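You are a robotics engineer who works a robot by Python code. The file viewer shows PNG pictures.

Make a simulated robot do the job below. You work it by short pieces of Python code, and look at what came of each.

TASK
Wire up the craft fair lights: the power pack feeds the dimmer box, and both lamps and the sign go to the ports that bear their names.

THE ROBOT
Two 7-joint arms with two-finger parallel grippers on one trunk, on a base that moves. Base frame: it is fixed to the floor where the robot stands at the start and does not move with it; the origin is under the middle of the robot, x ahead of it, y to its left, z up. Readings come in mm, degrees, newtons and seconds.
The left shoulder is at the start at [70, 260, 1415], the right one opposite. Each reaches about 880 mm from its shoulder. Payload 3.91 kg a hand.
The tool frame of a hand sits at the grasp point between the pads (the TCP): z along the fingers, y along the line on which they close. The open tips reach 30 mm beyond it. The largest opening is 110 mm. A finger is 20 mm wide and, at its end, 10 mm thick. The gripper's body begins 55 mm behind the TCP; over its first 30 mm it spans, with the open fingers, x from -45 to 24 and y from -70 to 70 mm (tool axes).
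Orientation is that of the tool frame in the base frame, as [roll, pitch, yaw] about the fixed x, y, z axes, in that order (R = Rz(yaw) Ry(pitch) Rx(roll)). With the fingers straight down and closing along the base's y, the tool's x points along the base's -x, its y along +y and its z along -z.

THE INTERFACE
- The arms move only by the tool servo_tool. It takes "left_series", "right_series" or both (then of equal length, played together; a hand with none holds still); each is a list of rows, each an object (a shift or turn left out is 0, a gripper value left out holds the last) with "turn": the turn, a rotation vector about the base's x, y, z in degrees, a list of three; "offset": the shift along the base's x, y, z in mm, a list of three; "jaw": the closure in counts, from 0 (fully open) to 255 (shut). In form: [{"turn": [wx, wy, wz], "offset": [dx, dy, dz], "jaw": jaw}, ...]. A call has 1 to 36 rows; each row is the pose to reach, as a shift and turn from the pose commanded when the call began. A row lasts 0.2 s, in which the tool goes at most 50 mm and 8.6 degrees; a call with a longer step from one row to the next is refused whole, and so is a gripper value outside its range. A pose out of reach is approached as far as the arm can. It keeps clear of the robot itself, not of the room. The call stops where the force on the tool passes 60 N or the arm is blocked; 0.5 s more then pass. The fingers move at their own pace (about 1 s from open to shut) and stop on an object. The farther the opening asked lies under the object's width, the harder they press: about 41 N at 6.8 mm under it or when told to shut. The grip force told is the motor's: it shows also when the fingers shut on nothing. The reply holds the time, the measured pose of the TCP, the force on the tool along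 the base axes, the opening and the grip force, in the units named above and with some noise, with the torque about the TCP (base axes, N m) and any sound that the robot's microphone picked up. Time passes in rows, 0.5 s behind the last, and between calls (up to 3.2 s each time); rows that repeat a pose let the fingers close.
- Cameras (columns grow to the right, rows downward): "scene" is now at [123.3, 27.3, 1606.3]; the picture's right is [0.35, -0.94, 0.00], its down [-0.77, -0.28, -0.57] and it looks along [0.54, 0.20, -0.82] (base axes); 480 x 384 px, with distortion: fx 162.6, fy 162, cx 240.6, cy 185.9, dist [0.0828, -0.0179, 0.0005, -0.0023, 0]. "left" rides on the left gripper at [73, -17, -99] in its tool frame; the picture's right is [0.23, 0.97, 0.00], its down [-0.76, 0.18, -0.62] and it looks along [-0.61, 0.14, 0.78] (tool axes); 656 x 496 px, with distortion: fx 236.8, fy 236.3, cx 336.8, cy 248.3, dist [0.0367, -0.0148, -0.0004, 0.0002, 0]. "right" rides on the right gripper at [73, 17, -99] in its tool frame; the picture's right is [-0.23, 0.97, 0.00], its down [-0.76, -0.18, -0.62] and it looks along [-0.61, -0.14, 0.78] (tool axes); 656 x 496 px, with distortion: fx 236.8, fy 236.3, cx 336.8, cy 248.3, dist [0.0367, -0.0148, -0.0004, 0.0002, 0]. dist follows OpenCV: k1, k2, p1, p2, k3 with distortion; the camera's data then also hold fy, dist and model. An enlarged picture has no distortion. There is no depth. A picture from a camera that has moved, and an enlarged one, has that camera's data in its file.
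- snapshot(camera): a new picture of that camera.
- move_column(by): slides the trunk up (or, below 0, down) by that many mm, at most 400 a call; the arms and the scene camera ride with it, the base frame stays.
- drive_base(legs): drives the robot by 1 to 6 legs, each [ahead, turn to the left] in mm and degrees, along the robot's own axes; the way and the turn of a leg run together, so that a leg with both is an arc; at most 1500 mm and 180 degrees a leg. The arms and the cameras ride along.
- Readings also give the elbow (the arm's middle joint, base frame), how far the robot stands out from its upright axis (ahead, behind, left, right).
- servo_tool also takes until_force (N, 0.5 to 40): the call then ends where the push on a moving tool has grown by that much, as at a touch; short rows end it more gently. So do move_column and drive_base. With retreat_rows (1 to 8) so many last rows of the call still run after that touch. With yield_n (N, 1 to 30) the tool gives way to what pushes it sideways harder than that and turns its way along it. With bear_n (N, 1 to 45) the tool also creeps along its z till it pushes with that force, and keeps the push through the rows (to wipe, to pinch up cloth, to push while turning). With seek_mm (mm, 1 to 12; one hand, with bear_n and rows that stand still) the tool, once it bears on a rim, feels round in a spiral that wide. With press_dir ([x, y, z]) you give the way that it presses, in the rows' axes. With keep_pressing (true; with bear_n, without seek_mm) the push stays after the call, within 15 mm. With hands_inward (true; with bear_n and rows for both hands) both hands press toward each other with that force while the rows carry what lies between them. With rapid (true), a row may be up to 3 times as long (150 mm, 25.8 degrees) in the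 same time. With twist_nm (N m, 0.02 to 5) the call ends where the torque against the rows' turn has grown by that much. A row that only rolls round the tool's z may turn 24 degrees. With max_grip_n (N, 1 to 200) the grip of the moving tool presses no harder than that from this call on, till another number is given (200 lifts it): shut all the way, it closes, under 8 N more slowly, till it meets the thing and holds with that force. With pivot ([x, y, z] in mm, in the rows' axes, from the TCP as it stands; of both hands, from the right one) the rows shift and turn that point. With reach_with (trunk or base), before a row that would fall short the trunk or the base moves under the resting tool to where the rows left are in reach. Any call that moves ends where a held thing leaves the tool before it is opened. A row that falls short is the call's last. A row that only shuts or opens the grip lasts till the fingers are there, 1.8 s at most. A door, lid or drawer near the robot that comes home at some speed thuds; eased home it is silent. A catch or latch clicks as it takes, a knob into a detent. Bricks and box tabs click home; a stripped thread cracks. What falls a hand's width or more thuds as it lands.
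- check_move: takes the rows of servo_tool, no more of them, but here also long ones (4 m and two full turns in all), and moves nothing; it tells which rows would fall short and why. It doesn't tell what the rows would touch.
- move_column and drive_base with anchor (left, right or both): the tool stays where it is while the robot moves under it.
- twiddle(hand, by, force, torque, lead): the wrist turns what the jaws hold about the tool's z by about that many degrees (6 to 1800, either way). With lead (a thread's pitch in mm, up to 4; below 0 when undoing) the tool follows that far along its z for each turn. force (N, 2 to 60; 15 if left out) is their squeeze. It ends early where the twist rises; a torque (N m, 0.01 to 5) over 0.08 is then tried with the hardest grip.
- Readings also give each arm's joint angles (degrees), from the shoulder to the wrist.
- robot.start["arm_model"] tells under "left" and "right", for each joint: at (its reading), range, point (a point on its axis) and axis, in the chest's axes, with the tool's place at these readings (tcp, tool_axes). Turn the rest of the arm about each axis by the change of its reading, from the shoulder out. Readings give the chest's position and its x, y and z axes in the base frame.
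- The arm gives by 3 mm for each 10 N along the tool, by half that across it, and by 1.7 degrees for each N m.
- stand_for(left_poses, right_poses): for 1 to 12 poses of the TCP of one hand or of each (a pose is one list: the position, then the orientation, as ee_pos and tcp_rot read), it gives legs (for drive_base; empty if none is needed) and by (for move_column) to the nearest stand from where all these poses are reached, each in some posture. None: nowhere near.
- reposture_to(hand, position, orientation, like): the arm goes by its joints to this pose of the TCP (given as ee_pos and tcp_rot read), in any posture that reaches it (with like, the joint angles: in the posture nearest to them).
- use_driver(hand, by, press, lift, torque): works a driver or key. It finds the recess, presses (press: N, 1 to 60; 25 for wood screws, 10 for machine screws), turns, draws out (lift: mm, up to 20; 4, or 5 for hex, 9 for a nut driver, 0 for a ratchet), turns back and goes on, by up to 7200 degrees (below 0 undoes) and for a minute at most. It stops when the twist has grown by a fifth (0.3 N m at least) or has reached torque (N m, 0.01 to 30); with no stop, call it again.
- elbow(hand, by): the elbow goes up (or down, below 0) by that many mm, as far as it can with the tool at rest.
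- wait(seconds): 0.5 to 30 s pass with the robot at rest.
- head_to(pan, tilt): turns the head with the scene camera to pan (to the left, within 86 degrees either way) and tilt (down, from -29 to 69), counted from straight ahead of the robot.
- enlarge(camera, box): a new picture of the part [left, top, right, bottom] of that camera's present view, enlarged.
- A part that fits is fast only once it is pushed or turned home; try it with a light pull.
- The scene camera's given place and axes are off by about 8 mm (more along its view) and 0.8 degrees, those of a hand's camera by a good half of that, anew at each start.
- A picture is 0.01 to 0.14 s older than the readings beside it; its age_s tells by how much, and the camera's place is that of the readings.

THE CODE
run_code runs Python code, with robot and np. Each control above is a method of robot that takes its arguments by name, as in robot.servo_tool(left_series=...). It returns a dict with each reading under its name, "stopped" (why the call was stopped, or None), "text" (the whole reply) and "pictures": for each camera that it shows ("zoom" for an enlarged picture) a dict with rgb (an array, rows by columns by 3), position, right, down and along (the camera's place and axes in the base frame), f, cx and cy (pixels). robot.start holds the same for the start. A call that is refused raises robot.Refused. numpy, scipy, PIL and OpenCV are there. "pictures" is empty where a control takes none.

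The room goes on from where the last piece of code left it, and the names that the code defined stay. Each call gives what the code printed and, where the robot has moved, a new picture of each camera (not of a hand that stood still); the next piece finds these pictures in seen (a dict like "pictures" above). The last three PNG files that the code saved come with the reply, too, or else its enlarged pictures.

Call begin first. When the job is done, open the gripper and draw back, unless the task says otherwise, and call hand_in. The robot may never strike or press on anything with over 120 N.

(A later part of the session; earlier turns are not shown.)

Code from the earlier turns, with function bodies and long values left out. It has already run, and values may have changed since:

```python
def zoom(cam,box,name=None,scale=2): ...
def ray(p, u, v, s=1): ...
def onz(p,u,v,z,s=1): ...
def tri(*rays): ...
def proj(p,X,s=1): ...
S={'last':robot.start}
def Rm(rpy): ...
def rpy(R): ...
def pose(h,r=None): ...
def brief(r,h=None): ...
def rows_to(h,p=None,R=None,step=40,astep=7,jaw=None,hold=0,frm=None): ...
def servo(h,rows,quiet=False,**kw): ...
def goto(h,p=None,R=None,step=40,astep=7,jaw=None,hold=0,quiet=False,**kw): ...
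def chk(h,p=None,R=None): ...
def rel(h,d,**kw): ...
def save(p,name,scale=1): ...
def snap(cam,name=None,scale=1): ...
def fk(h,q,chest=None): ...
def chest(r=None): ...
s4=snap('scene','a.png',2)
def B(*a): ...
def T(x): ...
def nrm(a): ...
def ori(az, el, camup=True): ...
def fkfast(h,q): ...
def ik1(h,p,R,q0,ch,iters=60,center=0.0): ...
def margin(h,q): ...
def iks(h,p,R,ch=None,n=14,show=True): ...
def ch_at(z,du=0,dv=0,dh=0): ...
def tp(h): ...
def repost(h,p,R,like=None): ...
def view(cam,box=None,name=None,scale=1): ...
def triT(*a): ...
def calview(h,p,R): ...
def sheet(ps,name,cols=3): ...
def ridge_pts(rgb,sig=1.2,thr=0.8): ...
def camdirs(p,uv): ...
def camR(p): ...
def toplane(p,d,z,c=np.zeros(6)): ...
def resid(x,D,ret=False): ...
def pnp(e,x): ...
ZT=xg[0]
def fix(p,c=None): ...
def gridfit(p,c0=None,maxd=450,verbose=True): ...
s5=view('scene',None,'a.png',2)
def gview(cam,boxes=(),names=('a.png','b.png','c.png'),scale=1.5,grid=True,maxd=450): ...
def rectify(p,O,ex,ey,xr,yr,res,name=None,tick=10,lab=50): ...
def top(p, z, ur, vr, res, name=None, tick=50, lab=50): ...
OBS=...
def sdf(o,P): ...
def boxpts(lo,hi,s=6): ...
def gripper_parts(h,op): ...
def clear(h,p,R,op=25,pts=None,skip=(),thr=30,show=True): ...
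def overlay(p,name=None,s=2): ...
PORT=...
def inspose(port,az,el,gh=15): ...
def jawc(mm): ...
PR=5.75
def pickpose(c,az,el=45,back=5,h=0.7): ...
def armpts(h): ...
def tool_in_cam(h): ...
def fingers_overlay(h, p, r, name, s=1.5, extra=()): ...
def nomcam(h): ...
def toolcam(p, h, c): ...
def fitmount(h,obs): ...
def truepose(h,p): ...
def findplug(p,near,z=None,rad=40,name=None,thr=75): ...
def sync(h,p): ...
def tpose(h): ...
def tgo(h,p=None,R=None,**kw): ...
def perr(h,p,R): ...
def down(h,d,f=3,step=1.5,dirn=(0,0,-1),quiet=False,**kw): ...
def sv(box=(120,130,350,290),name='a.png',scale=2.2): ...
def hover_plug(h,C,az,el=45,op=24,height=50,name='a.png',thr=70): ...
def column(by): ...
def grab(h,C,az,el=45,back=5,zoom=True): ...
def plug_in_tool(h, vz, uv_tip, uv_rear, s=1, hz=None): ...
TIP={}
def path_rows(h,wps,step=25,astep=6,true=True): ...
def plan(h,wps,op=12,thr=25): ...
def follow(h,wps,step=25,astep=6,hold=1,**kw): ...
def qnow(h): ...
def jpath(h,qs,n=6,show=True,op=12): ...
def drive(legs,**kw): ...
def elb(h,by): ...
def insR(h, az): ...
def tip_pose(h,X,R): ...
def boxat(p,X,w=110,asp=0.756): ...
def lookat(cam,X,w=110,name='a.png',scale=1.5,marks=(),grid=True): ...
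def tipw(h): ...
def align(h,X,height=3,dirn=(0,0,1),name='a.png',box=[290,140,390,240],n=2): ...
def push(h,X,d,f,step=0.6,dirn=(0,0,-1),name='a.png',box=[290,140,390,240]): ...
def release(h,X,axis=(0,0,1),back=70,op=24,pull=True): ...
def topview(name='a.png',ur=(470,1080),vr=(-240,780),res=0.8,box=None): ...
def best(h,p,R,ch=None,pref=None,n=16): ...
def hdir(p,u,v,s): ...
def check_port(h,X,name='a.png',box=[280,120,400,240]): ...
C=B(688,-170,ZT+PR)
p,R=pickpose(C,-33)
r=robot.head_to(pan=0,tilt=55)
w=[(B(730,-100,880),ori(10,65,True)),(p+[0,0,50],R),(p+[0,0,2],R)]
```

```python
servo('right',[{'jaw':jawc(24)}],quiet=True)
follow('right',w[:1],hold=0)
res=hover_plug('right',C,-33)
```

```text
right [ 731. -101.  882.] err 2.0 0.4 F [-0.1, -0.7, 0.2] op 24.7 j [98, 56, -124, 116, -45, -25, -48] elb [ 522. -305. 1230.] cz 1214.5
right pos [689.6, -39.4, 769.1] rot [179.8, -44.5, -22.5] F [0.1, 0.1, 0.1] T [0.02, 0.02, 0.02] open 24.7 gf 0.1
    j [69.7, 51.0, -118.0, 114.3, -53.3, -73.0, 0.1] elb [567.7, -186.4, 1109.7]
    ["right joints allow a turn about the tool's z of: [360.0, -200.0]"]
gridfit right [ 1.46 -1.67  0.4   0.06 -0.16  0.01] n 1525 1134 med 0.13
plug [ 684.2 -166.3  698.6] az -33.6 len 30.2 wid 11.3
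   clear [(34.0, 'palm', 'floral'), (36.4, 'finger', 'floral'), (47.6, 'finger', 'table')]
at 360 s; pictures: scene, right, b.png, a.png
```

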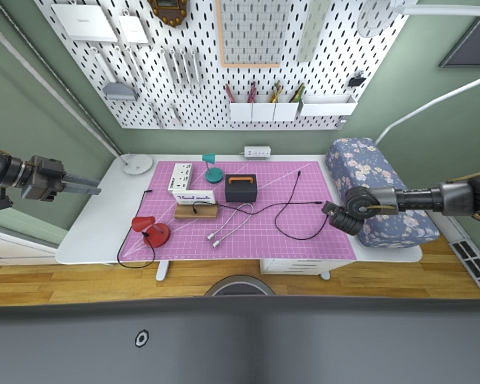

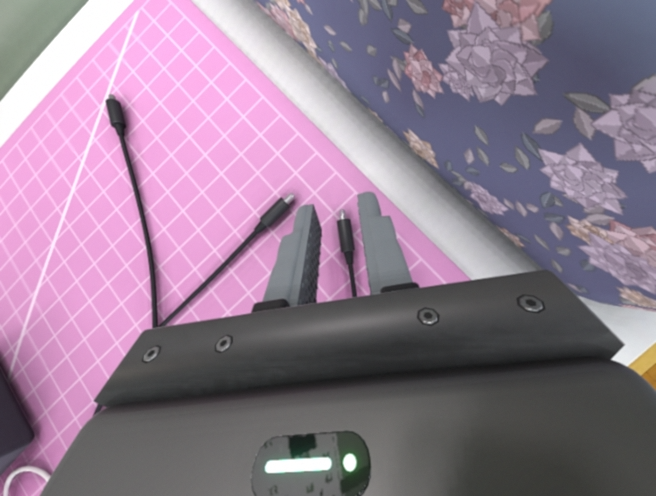

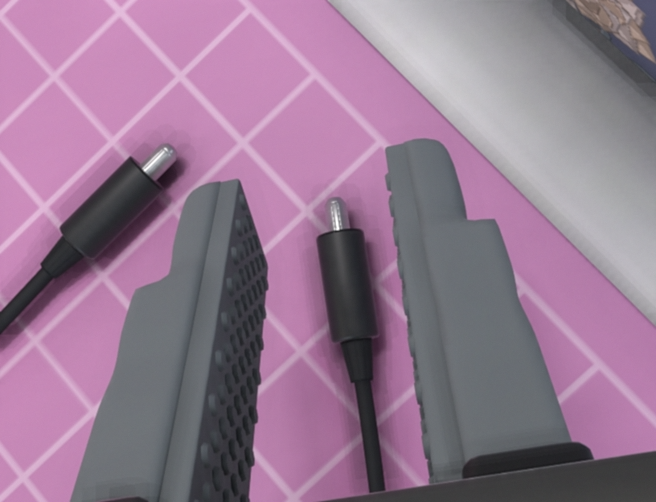

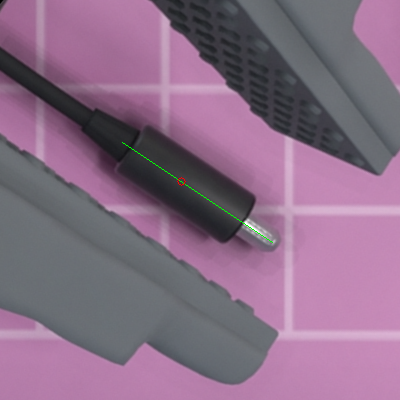

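```python
C,az=res
v,vz=grab('right',C,az)
r=servo('right',[{'offset':(B(0,2,6)*i).tolist()} for i in range(1,9)])
gb=view('right',[290,160,390,260],'b.png',1)
```

```text
gridfit right [ 2.38 -1.95  0.99  0.07 -0.03  0.03] n 1497 1139 med 0.12
  err(table frame) [-1.1  0.5 -1.3] [-0.1 -0.1 -0.4]
touch: True [-0.8, 0.3, 0.6]
  err(table frame) [-1.2  0.1 -0.2] [-0.2 -0.   0.1]
right pos [685.3, -34.9, 721.1] rot [179.8, -45.0, -23.5] F [0.8, -0.1, -0.1] T [0.0, 0.01, 0.02] open 10.0 gf 40.8
    j [70.3, 44.4, -131.1, 107.5, -36.1, -72.9, -3.4] elb [586.7, -157.2, 1099.5]
    ["right joints allow a turn about the tool's z of: [360.0, -190.0]"]
gridfit right [ 2.13 -1.    0.44 -0.02 -0.05  0.01] n 1491 1100 med 0.11
right pos [683.4, -17.3, 770.1] rot [179.9, -45.0, -23.5] F [0.4, -0.5, 0.9] T [-0.01, -0.01, 0.03] open 10.0 gf 40.6
    j [52.3, 48.2, -90.4, 113.3, -83.6, -78.5, 14.2] elb [543.4, -177.0, 1044.4]
    ["right joints allow a turn about the tool's z of: [360.0, -220.0]"]
at 368 s; pictures: scene, right, a.png, b.png
```

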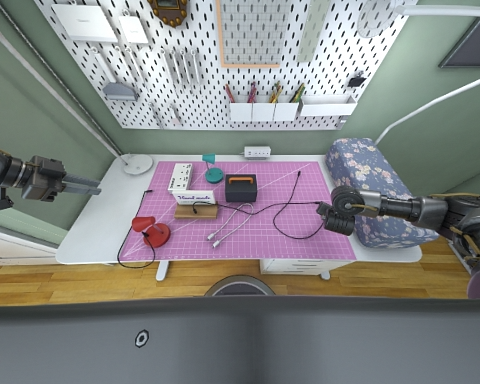

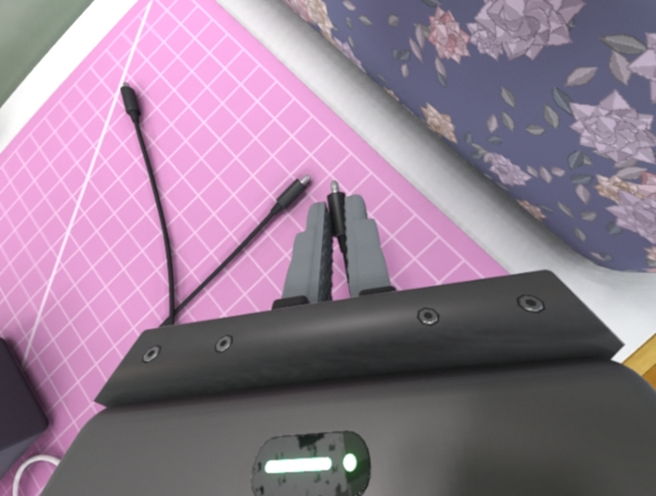

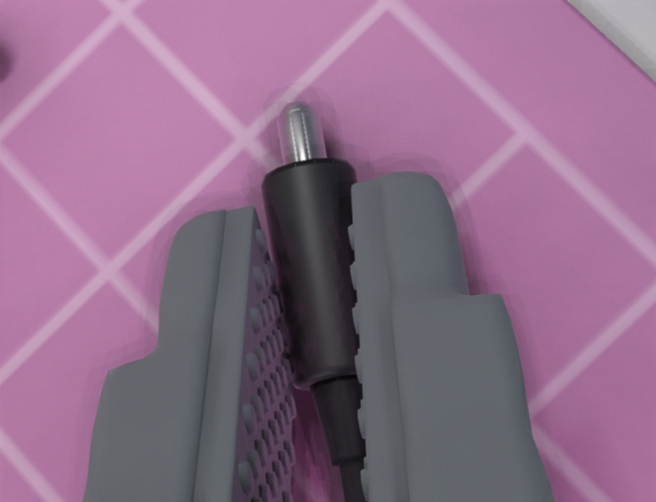

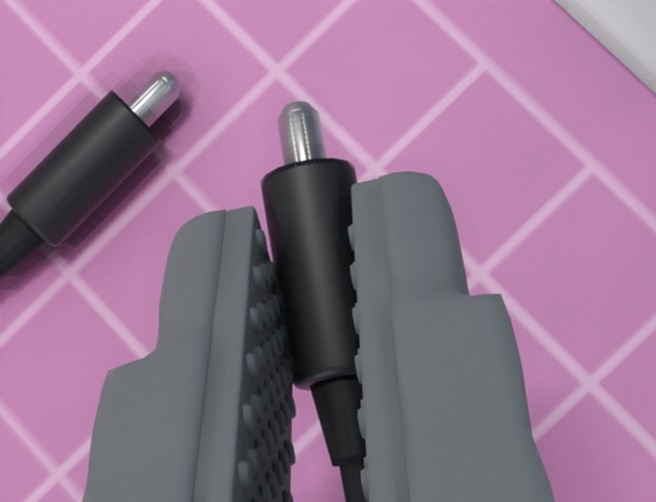

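```python
tip,ax=plug_in_tool('right',vz,(298,103),(348,460));print(tip,ax)
TIP['right']=(tip*[1,0,1],nrm(ax*[1,0,1]))
w=[(B(700,-130,1000),ori(-10,45,True))]
plan('right',w)
follow('right',w,step=15)
drive([[0,25]])
r=robot.head_to(pan=-22,tilt=55);S['last']=r
RS=insR('right',95);port=B(PORT['teal'])
qg=best('right',tip_pose('right',port+B(5,-60,50),RS),RS);print(qnow('right'))
jp=jpath('right',[qg],6)
```

```text
[13.87  0.36 46.3 ] [0.71 0.03 0.71]
every row is in reach
  path clear [] of 11
right [ 694. -131.  964.] err 36.0 4.1 F [-0.7, 0.0, -0.2] op 10.0 j [42, 59, -75, 139, 83, -99, -173] elb [ 440. -315. 1051.] cz 1212.0
right pos [707.0, -6.0, 964.1] rot [179.8, -45.1, -4.1] F [-0.7, 0.0, -0.2] T [-0.02, 0.02, -0.02] open 10.0 gf 41.7
    j [41.8, 58.6, -74.6, 138.9, 83.2, -99.3, -172.7] elb [487.5, -233.7, 1050.9]
    ['right hand out of reach, approached as far as the arm can: row 14 (row 14: joint 5, 7 at its end (1 is at the shoulder); short by 7.0 mm and 1.0 degrees)', "right joints allow a turn about the tool's z of: [340.0, 0.0]"]
chest [ 214.  251. 1215.] hd 25.0 L [411. 834. 997.] R [812. 105. 964.] None
  best margin 34 [ 64.  36. -77.  54. -50.  23.  35.] elbow [ 737.  -15. 1078.]
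[  42.9   58.5  -76.4  138.6   84.1  -98.9 -172.6]
[896. 150. 994.] az 7 el 23 plug dir [ 0.93 -0.03  0.36] elb [ 674. -145. 1052.] []
[952. 217. 999.] az 16 el 11 plug dir [ 0.87 -0.06  0.49] elb [ 688. -120. 1052.] [(8.8, 'finger', 'bins')]
[983. 280. 960.] az 31 el 12 plug dir [ 0.94 -0.    0.35] elb [ 702.  -95. 1054.] [(-22.4, 'finger', 'bins'), (22.6, 'finger', 'peg')]
[990. 311. 891.] az 47 el 24 plug dir [ 0.99  0.09 -0.09] elb [ 715.  -69. 1059.] [(-6.6, 'cam', 'bins'), (7.7, 'finger', 'bins')]
[969. 304. 829.] az 67 el 39 plug dir [ 0.72  0.08 -0.69] elb [ 727.  -42. 1068.] [(3.0, 'palm', 'bins')]
[925. 278. 808.] az 95 el 45 plug dir [ 0.  0. -1.] elb [ 737.  -15. 1078.] [(5.8, 'wrist', 'bins'), (9.9, 'fore', 'bins')]
at 376 s; pictures: scene, right, left
```

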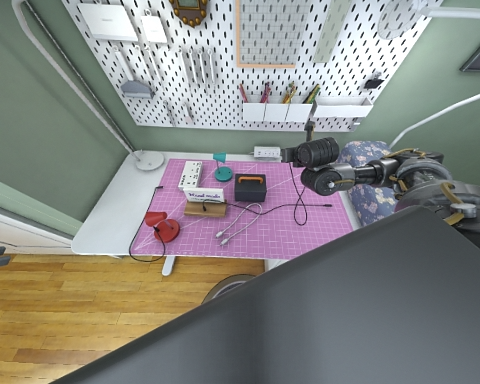

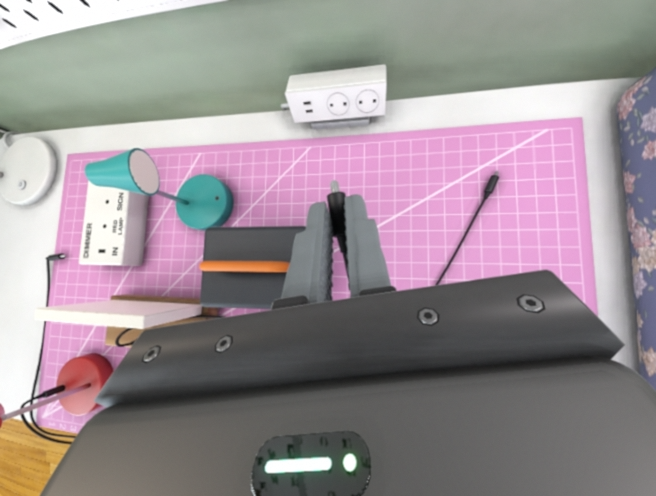

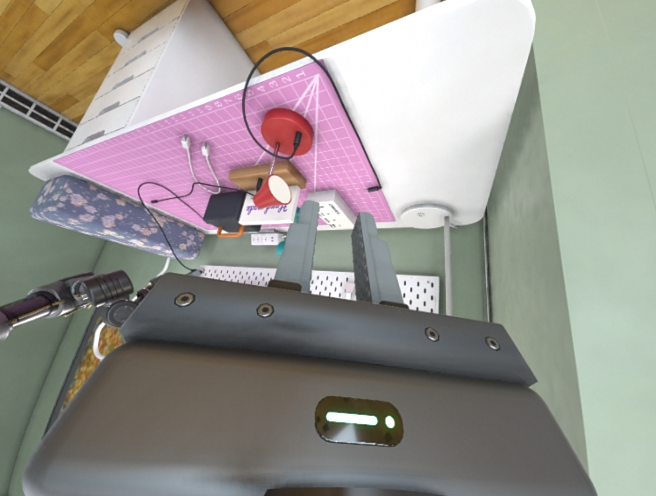

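```python
sn=fix(view('scene',[230,85,330,165],'a.png',2))
s4['cam']='scene';s4f=fix(s4);s5f=fix(s5)
print('bin front-left bottom',triT(ray(s4f,466,291,2),ray(s5f,461,265,2),ray(fix(dict(seen['scene'],cam='scene')),242.5,121)))
print('bin3 right bottom',triT(ray(s4f,565,291,2),ray(s5f,581,265,2),ray(fix(dict(seen['scene'],cam='scene')),306.5,122.5)))
pI,RI=B(820,100,930),ori(40,60,True)
qi=best('right',pI,RI,pref=np.array([85,50,-105,100,-50,-20,-40]));jp=jpath('right',[qi],6)
```

```text
bin front-left bottom (array([1051.1,  293.6,  946.7]), array([3.7, 3.5, 1.8]))
bin3 right bottom (array([1055.5,  -12.2,  941.5]), array([1.4, 2.2, 1.2]))
  best margin 20 [ 75.  72. -83. 124. -60. -24. -61.] elbow [ 663. -214. 1181.]
[ 852.  132. 1018.] az 9 el 28 plug dir [0.93 0.23 0.29] elb [ 667. -174. 1079.] []
[ 869.  172. 1051.] az 17 el 17 plug dir [0.81 0.36 0.46] elb [ 672. -181. 1102.] []
[ 867.  205. 1049.] az 28 el 16 plug dir [0.7  0.53 0.48] elb [ 674. -188. 1124.] []
[ 857.  211. 1015.] az 38 el 24 plug dir [0.66 0.67 0.35] elb [ 673. -196. 1145.] []
[842. 176. 967.] az 42 el 40 plug dir [0.68 0.73 0.09] elb [ 669. -205. 1164.] []
[820. 100. 930.] az 40 el 60 plug dir [ 0.74  0.62 -0.26] elb [ 663. -214. 1181.] []
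at 376 s; pictures: a.png
```

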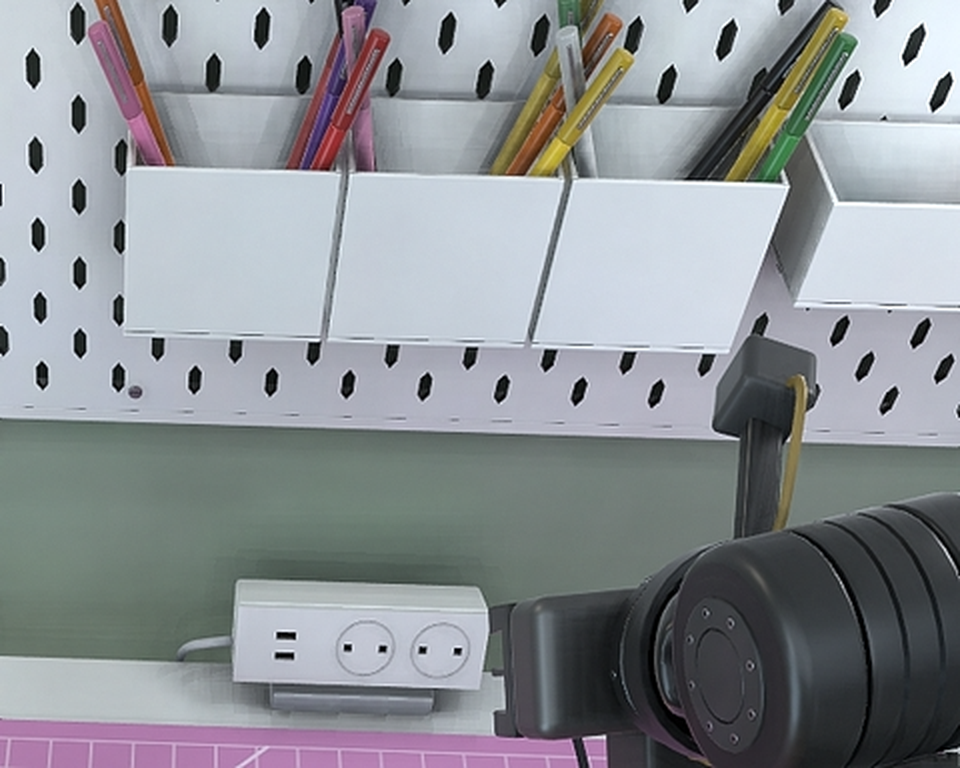

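```python
OBS['bins']=('box',[1022,-270,925],[1100,305,1150]);OBS['peg']=('box',[1065,-300,860],[1100,1000,2000])
r=repost('right',pI,RI,qi)
v,=gview('right');sync('right',v)
qg=best('right',tip_pose('right',port+B(5,-60,50),RS),RS)
jp=jpath('right',[qg],4)
w=[(B(870,105,900),jp[0][1]),(B(905,140,860),jp[1][1]),(B(925,200,830),jp[2][1]),(tip_pose('right',port+B(5,-60,40),RS),RS),(tip_pose('right',port+B(0,0,14),RS),RS)]
plan('right',w+[(tip_pose('right',port+B(0,0,-10),RS),RS)],thr=40)
```

```text
Traceback (most recent call last):
  File "code89", line 2, in <module>
    r=repost('right',pI,RI,qi)
  File "code13", line 3, in repost
    r=robot.reposture_to(hand=h,position=[float(x) for x in p],orientation=rpy(R).tolist(),**kw);S['last']=r;brief(r,h);return r
Refused: it found no way there; nothing moved
at 376 s; pictures: scene
```

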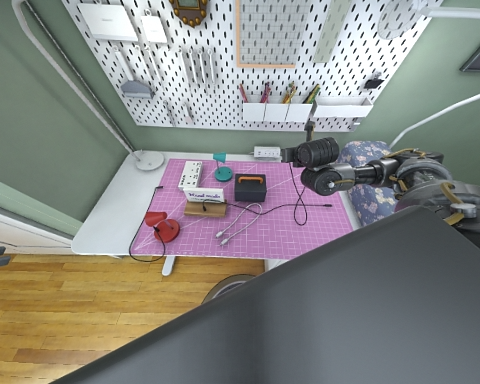

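```python
def repost_q(h,q):
    P,R,pts=fk(h,q,chest());
    try: return repost(h,P,R,q)
    except robot.Refused as e: print('refused',e)
q0=qnow('right')
r=repost_q('right',q0+(qi-q0)*0.5)
if r: r=repost_q('right',qi)
```

```text
refused it found no way there; nothing moved
at 376 s; pictures: scene
```

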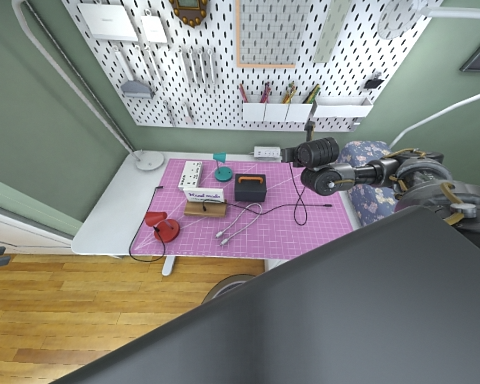

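```python
jp=jpath('right',[qi],8,show=False)
plan('right',jp)
follow('right',jp[:2],step=15,astep=4,hold=0)
```

```text
every row is in reach
  path clear [] of 20
right [ 843.  123. 1006.] err 0.6 0.2 F [-0.4, 0.3, 0.6] op 10.0 j [42, 59, -71, 137, 64, -90, -160] elb [ 661. -172. 1060.] cz 1214.8
right [ 864.  149. 1038.] err 2.2 0.1 F [-0.5, 0.5, -0.3] op 10.0 j [46, 61, -72, 134, 47, -80, -147] elb [ 662. -175. 1078.] cz 1214.8
at 380 s; pictures: scene, right
```

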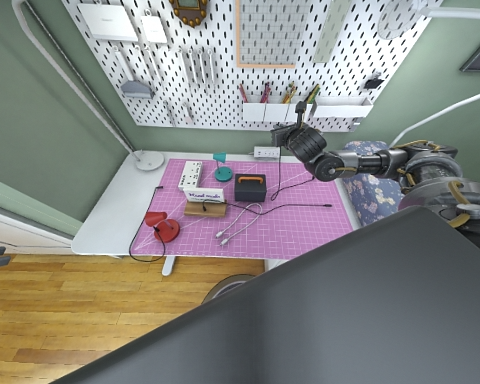

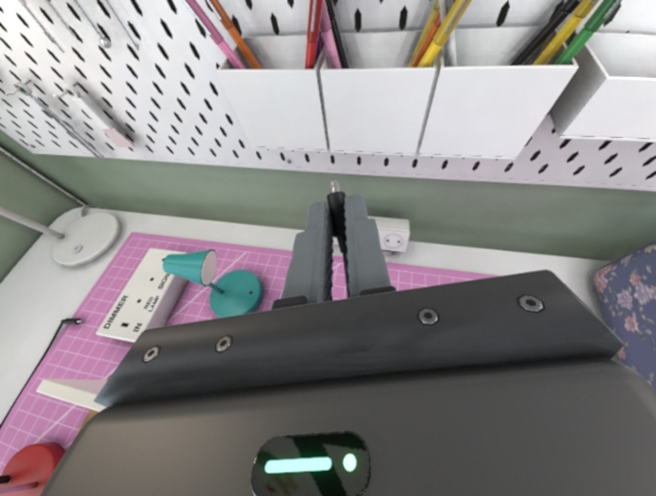

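```python
a=fix(dict(seen['right'],cam='right'))
print(triT(ray(a,258,148),ray(sn,126,334,2)),triT(ray(a,513,158),ray(sn,727,353,2)),triT(ray(a,218,70),ray(sn,130,167,2)))
follow('right',jp[2:],step=15,astep=4,hold=0)
v,=gview('right');sync('right',v)
qg=best('right',tip_pose('right',port+B(5,-60,50),RS),RS)
jp=jpath('right',[qg],4)
w=[(B(870,105,900),jp[0][1]),(B(905,140,860),jp[1][1]),(B(925,200,830),jp[2][1]),(tip_pose('right',port+B(5,-60,40),RS),RS),(tip_pose('right',port+B(0,0,14),RS),RS)]
plan('right',w+[(tip_pose('right',port+B(0,0,-10),RS),RS)],thr=40)
```

```text
(array([1039.2,  292.1,  951.6]), array([2.6, 2.6])) (array([1023.9,    6.5,  962.7]), array([0.9, 0.9])) (array([1031.8,  292.4, 1039.7]), array([1.6, 1.6]))
right [ 868.  183. 1055.] err 2.7 0.3 F [0.5, -0.3, 0.4] op 10.0 j [51, 62, -75, 133, 32, -72, -135] elb [ 669. -176. 1094.] cz 1215.5
right [ 868.  204. 1049.] err 2.0 0.2 F [-0.9, -0.2, -0.4] op 10.0 j [58, 65, -78, 131, 12, -61, -118] elb [ 672. -185. 1124.] cz 1215.5
right [ 861.  214. 1024.] err 2.1 0.2 F [0.1, -0.2, 0.2] op 10.0 j [63, 67, -81, 129, -6, -52, -103] elb [ 674. -190. 1141.] cz 1215.5
right [849. 200. 992.] err 2.2 0.4 F [-0.5, -0.6, -0.6] op 10.0 j [67, 69, -82, 128, -23, -43, -90] elb [ 672. -196. 1156.] cz 1215.5
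right [838. 158. 956.] err 2.1 0.1 F [-0.2, 0.3, 0.2] op 10.0 j [75, 71, -87, 125, -41, -33, -75] elb [ 667. -210. 1176.] cz 1210.2
right [821. 100. 930.] err 1.2 0.3 F [0.6, -0.6, -1.4] op 10.0 j [80, 72, -88, 124, -60, -23, -60] elb [ 669. -209. 1186.] cz 1210.2
gridfit right [ 2.24  0.74  0.11  0.18 -0.08  0.07] n 1468 1318 med 0.22
  best margin 33 [ 64.  37. -76.  54. -51.  23.  35.] elbow [ 737.  -17. 1075.]
[863. 144. 900.] az 58 el 63 plug dir [ 0.84  0.34 -0.42] elb [ 699. -167. 1164.] []
[895. 190. 870.] az 77 el 61 plug dir [ 0.74  0.09 -0.67] elb [ 722. -119. 1137.] []
[916. 236. 840.] az 89 el 54 plug dir [ 0.43 -0.04 -0.9 ] elb [ 735.  -69. 1107.] []
[925. 278. 808.] az 95 el 45 plug dir [-0.  0. -1.] elb [ 737.  -17. 1075.] []
every row is in reach
  path clear [((3.8, 29), ('finger', 'tealbase')), ((14.5, 29), ('palm', 'pack')), ((26.9, 29), ('finger', 'table')), ((32.9, 23), ('wrist', 'bins')), ((36.6, 12), ('cam', 'bins')), ((36.6, 18), ('palm', 'bins'))] of 29
at 387 s; pictures: scene, right
```

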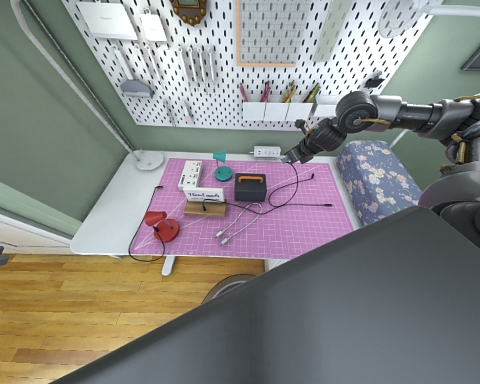

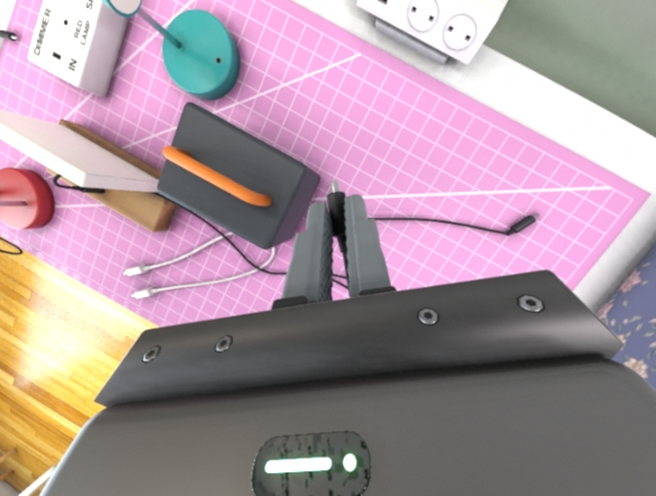

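```python
follow('right',w[:4],step=12,astep=4,hold=0)
v,=gview('right');sync('right',v)
clear('right',*tpose('right'),pts=armpts('right'),thr=60)
lookat('scene',B(860,150,ZT),170,'b.png',2);
```

```text
right [870. 108. 899.] err 3.4 0.3 F [0.2, 0.1, 0.2] op 10.0 j [77, 67, -89, 104, -54, -9, -41] elb [ 685. -188. 1178.] cz 1215.0
right [903. 140. 861.] err 2.4 0.5 F [-0.4, 0.5, -1.1] op 10.0 j [71, 59, -85, 86, -52, 5, -19] elb [ 710. -145. 1146.] cz 1215.0
right [926. 200. 830.] err 1.2 0.2 F [0.3, -0.1, -0.5] op 10.0 j [66, 47, -79, 66, -54, 15, 5] elb [ 731.  -72. 1107.] cz 1215.0
right [925. 277. 798.] err 1.3 0.5 F [0.7, -0.1, -0.3] op 10.0 j [61, 34, -71, 48, -55, 22, 28] elb [ 733.   -2. 1067.] cz 1215.0
gridfit right [-0.34 -0.41  1.9  -0.17  0.01 -0.01] n 442 398 med 0.21
   clear [(30.6, 'wrist', 'bins'), (35.2, 'palm', 'pack'), (35.5, 'fore', 'bins'), (47.7, 'finger', 'pack'), (49.5, 'palm', 'bins'), (56.6, 'cam', 'pack')]
at 396 s; pictures: scene, right, b.png
```

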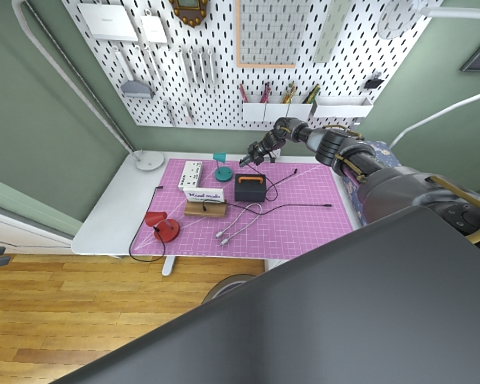

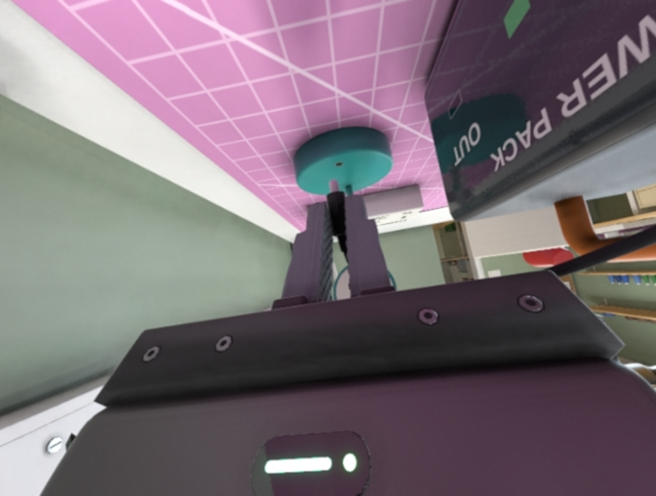

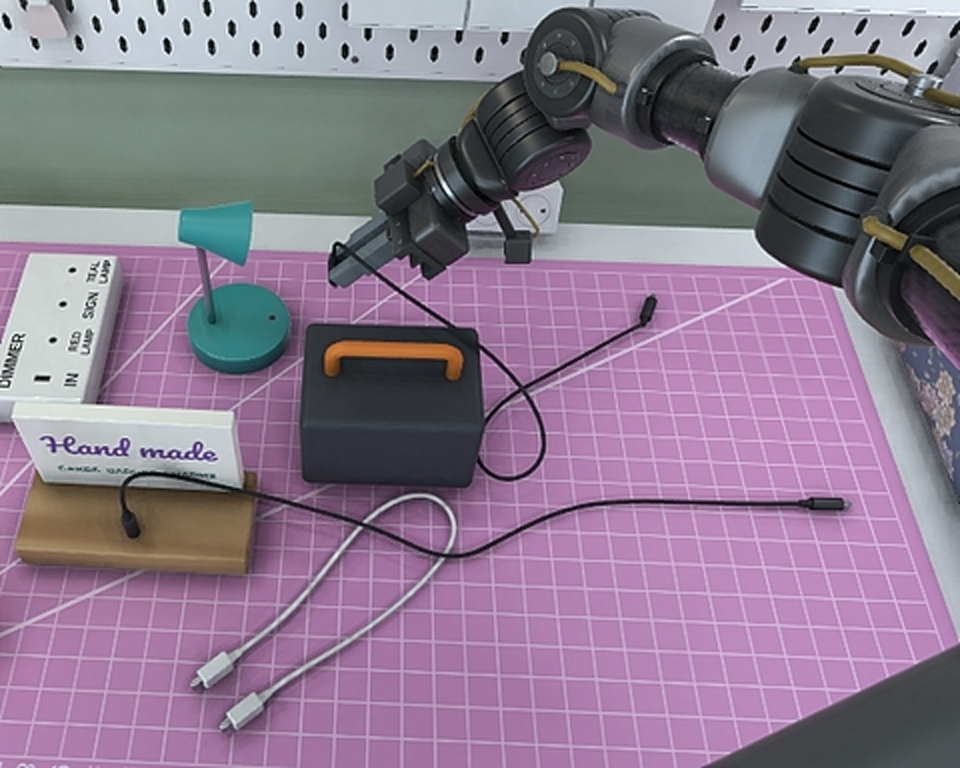

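```python
pk1,pk1z=gview('right',[[400,60,520,160]],['b.png'],1)
follow('right',w[4:],step=8,astep=4,hold=1)
vz=check_port('right',port)
clear('right',*tpose('right'),pts=armpts('right'),thr=60)
```

```text
gridfit right [-0.45 -0.37  1.88 -0.16  0.03  0.02] n 444 392 med 0.21
right [922. 338. 772.] err 1.7 0.3 F [0.0, -0.4, 0.6] op 10.0 j [62, 24, -74, 37, -52, 23, 27] elb [ 734.   66. 1055.] cz 1215.0
gridfit right [-0.49 -0.57  2.6  -0.14  0.01 -0.04] n 519 453 med 0.19
 tip-port [ 1.86  0.77 13.63] axis [ 0.  0. -1.]
mark [446.9 243.2]
mark [451.1 378.5]
   clear [(18.4, 'palm', 'pack'), (27.4, 'finger', 'tealbase'), (38.0, 'wrist', 'bins'), (43.2, 'box', 'tealshade'), (43.2, 'fore', 'bins'), (44.0, 'finger', 'pack'), (44.9, 'finger', 'tealshade')]
at 399 s; pictures: scene, right, b.png, a.png
```

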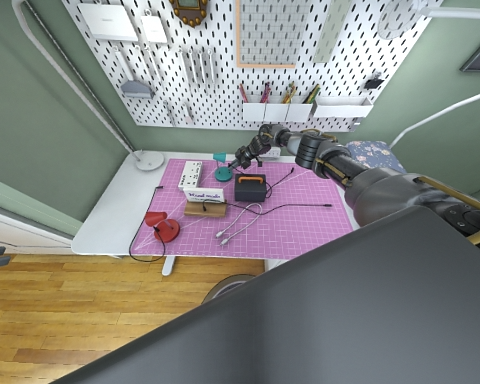

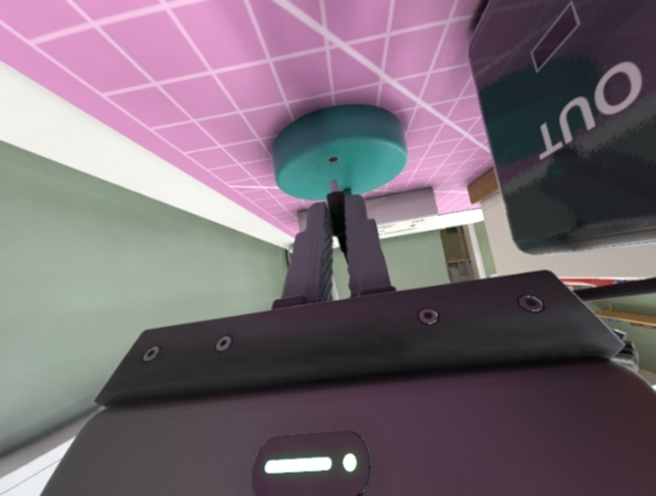

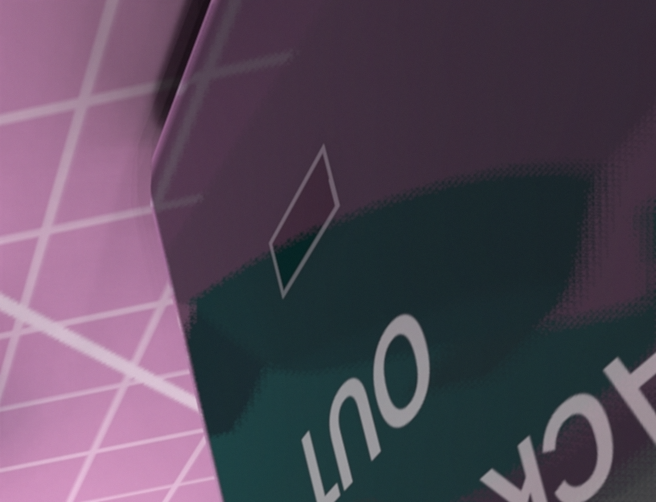

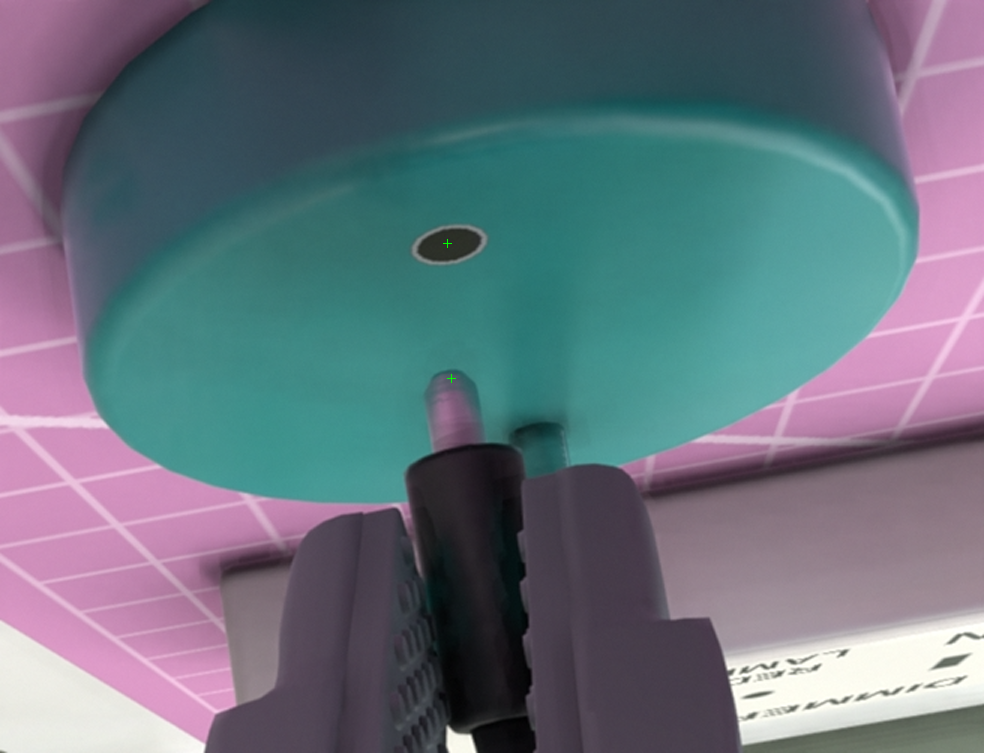

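```python
pk2,pk2z=gview('right',[[500,0,620,90]],['c.png'],1)
vz2=align('right',port,n=3,name='b.png')
r=push('right',port,13,6)
```

```text
gridfit right [-0.42 -0.5   2.63 -0.11 -0.01 -0.05] n 533 426 med 0.19
gridfit right [ 0.37  0.26  1.76  0.03 -0.02 -0.04] n 569 458 med 0.16
 tip-port [-0.57 -0.67  2.85] axis [ 0.  0. -1.] [0.4, -0.9, 0.2]
gridfit right [-0.57 -0.46  1.8  -0.07 -0.03  0.03] n 583 457 med 0.16
 tip-port [0.54 0.47 3.55] axis [ 0.  0. -1.] [0.3, 0.6, -1.2]
gridfit right [0.42 0.15 3.54 0.   0.01 0.11] n 568 462 med 0.13
 tip-port [-0.17 -0.99  3.38] axis [ 0.  0. -1.] [0.5, -0.8, -0.3]
mark [435.5 271.7]
mark [442.9 304.8]
stopped F [-0.1  0.9  0.8] op 10.1 []
gridfit right [ 0.56 -0.03  1.84  0.1  -0.02  0.  ] n 595 485 med 0.13
 tip-port [-0.42  0.05 -3.83] axis [ 0. -0. -1.]
at 405 s; pictures: scene, right, c.png, b.png, a.png
```

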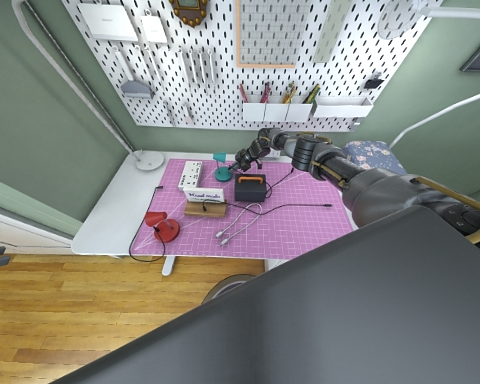

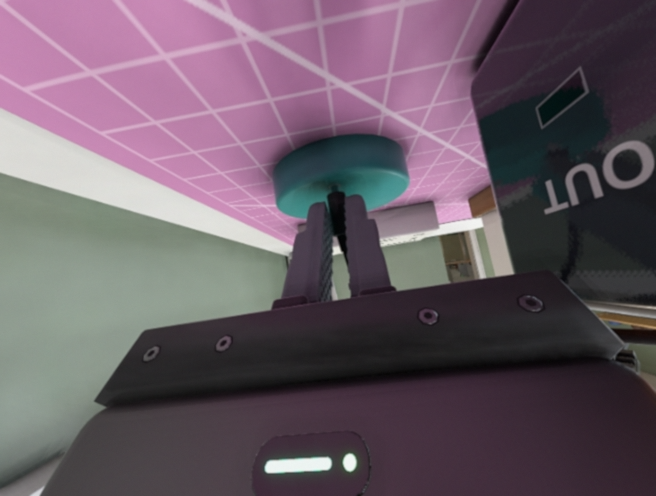

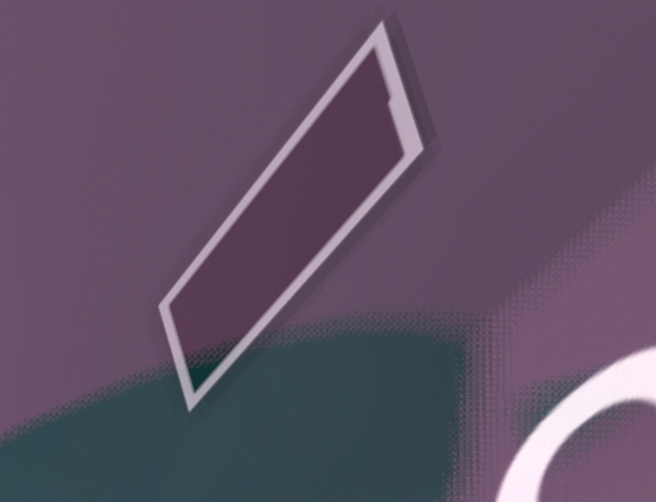

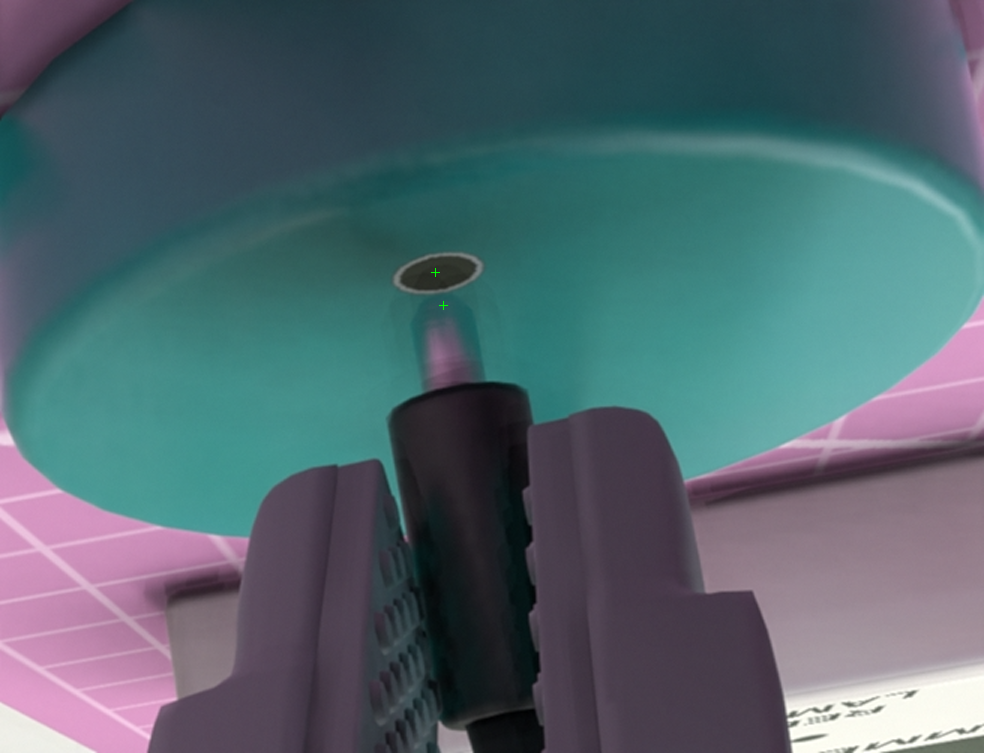

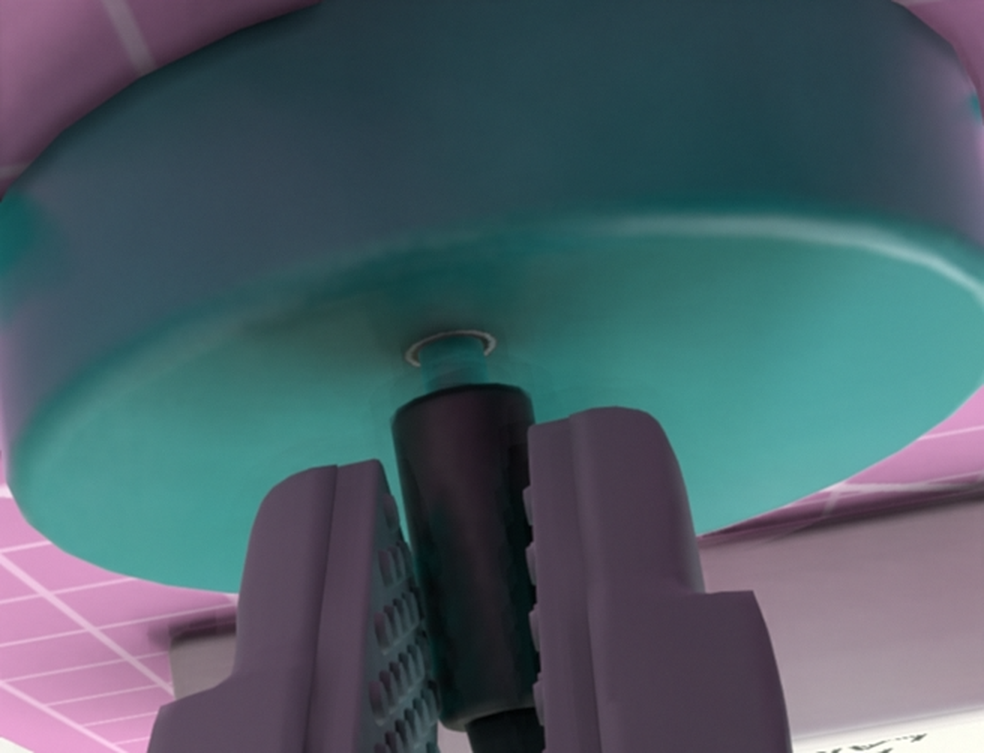

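```python
r=push('right',port,13,20,name='b.png')
if 'snap' in r['text']:
    release('right',port)
    lookat('right',port+[0,0,15],130,'a.png')
    lookat('scene',B(880,200,ZT),150,'c.png',2);
```

```text
ran out F [-2.2 -2.5 13.9] op 10.1 ['heard: snap']
gridfit right [-0.74 -1.77  2.17 -0.06 -0.07  0.04] n 621 511 med 0.12
 tip-port [-0.41  0.33 -9.69] axis [ 0.    0.01 -1.  ]
eased F [ 1.7 -0.3  0. ] tip [-0.5  0.2 -9.6]
pull held [-1.1 -0.9 -0.5] tip [-0.6  0.1 -9.7] []
reseat True [0.7 0.6 0.6] tip [-0.5  0.3 -9.6] []
backed None [-0.2 -0.8  0. ] []
gridfit right [ 0.09 -0.11  3.16 -0.08 -0.11 -0.01] n 428 364 med 0.16
at 423 s; pictures: scene, right, b.png, a.png, c.png
```

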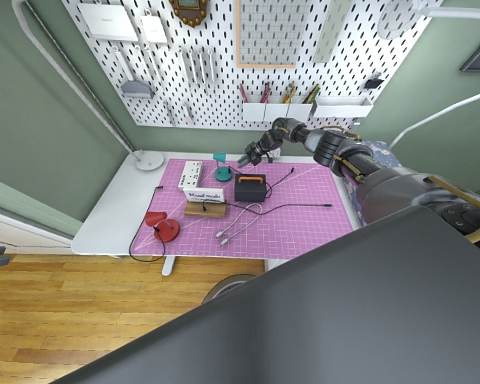

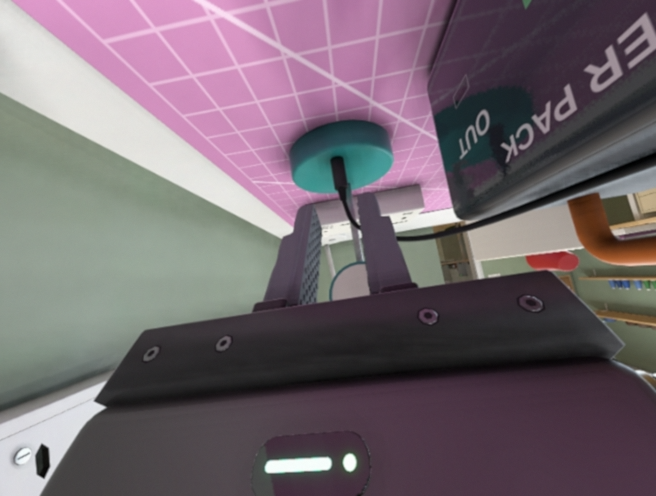

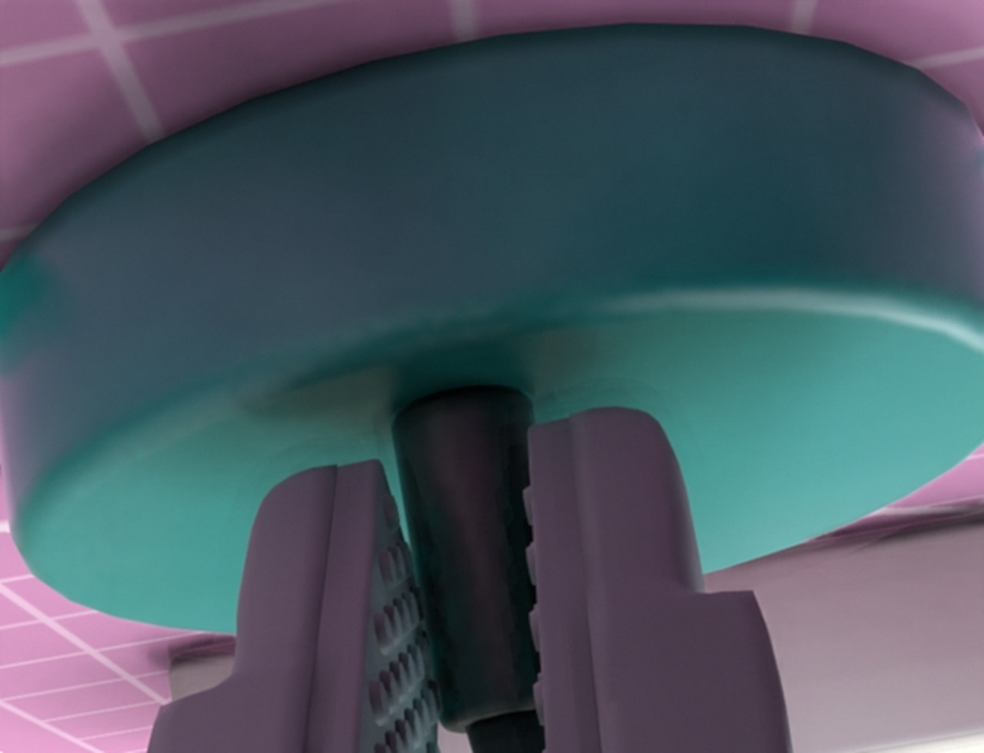

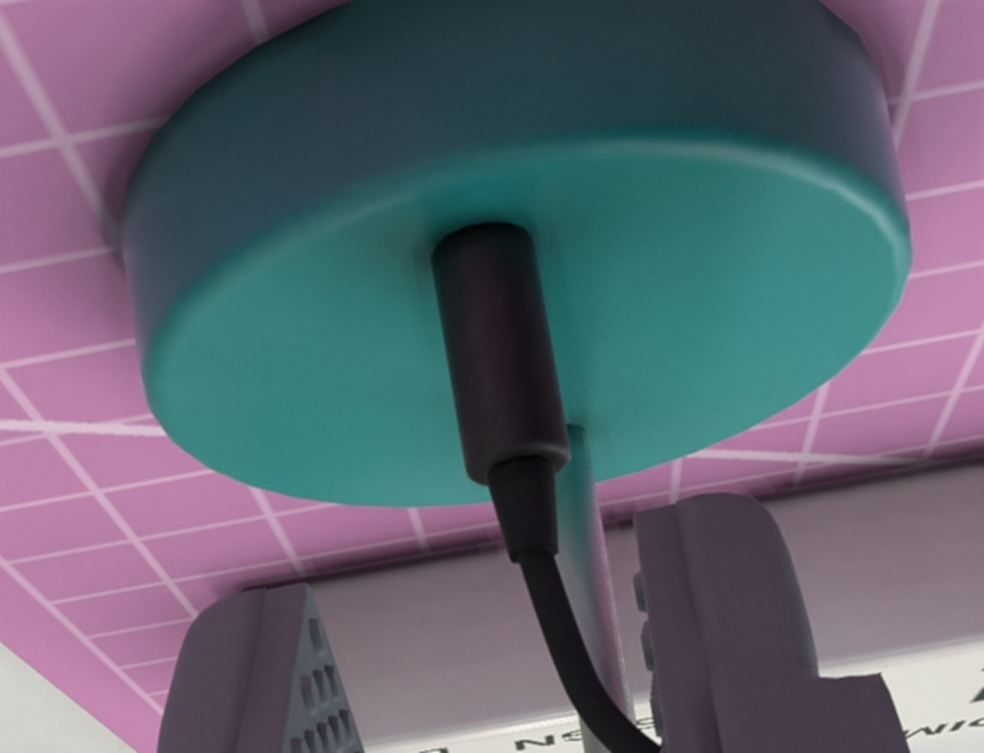

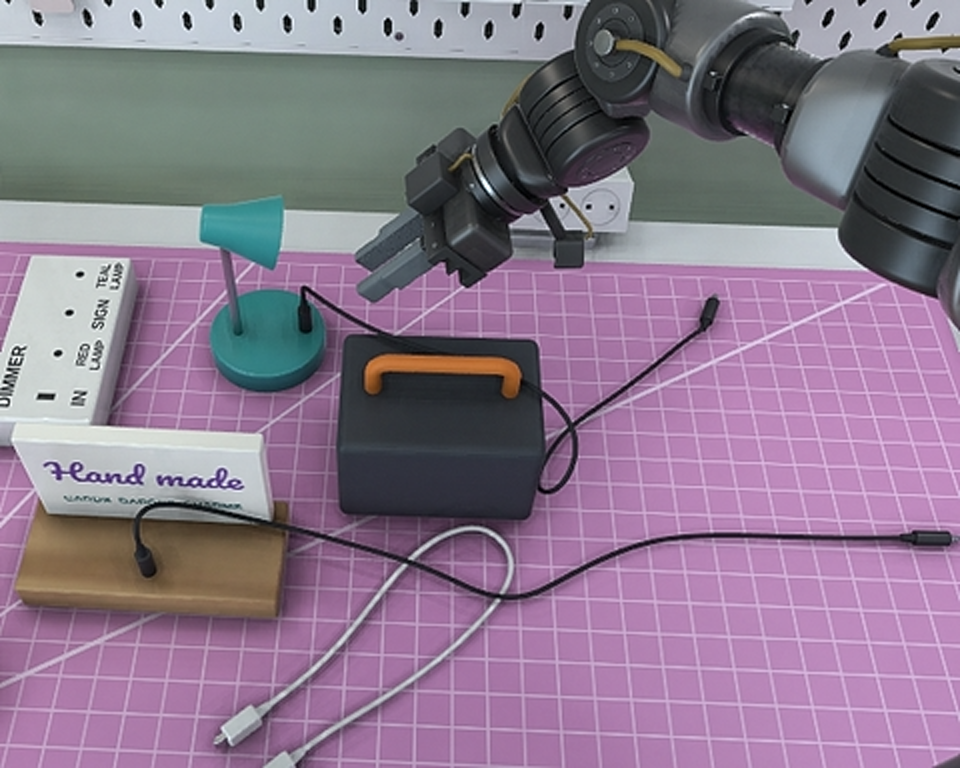

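```python
print('pack port corners',[triT(ray(pk1z,*a),ray(pk2z,*b)) for a,b in [((323,145),(382,20)),((340,205),(424,149)),((283,297),(190,412)),((270,244),(159,305))]])
C=B(950,22,ZT+PR);p,R=pickpose(C,-10)
w=[(B(925,200,850),jp[2][1]),(B(905,140,880),jp[1][1]),(B(880,80,900),jp[0][1]),(B(890,30,860),ori(10,55,True)),(p+[0,0,50],R)]
plan('right',w+[(p+[0,0,2],R)],24,thr=40)
```

```text
pack port corners [(array([853.8, 274.1, 731.6]), array([0.1, 0.1])), (array([853.4, 274.4, 738.1]), array([0.1, 0.1])), (array([853.2, 289.3, 738. ]), array([0., 0.])), (array([853.3, 289.2, 731.3]), array([0.2, 0.2]))]
every row is in reach
  path clear [((2.7, 30), ('finger', 'table')), ((34.2, 3), ('palm', 'bins')), ((35.1, 0), ('wrist', 'bins')), ((36.2, 9), ('cam', 'bins')), ((39.5, 30), ('box', 'table'))] of 30
at 423 s; pictures: scene
```

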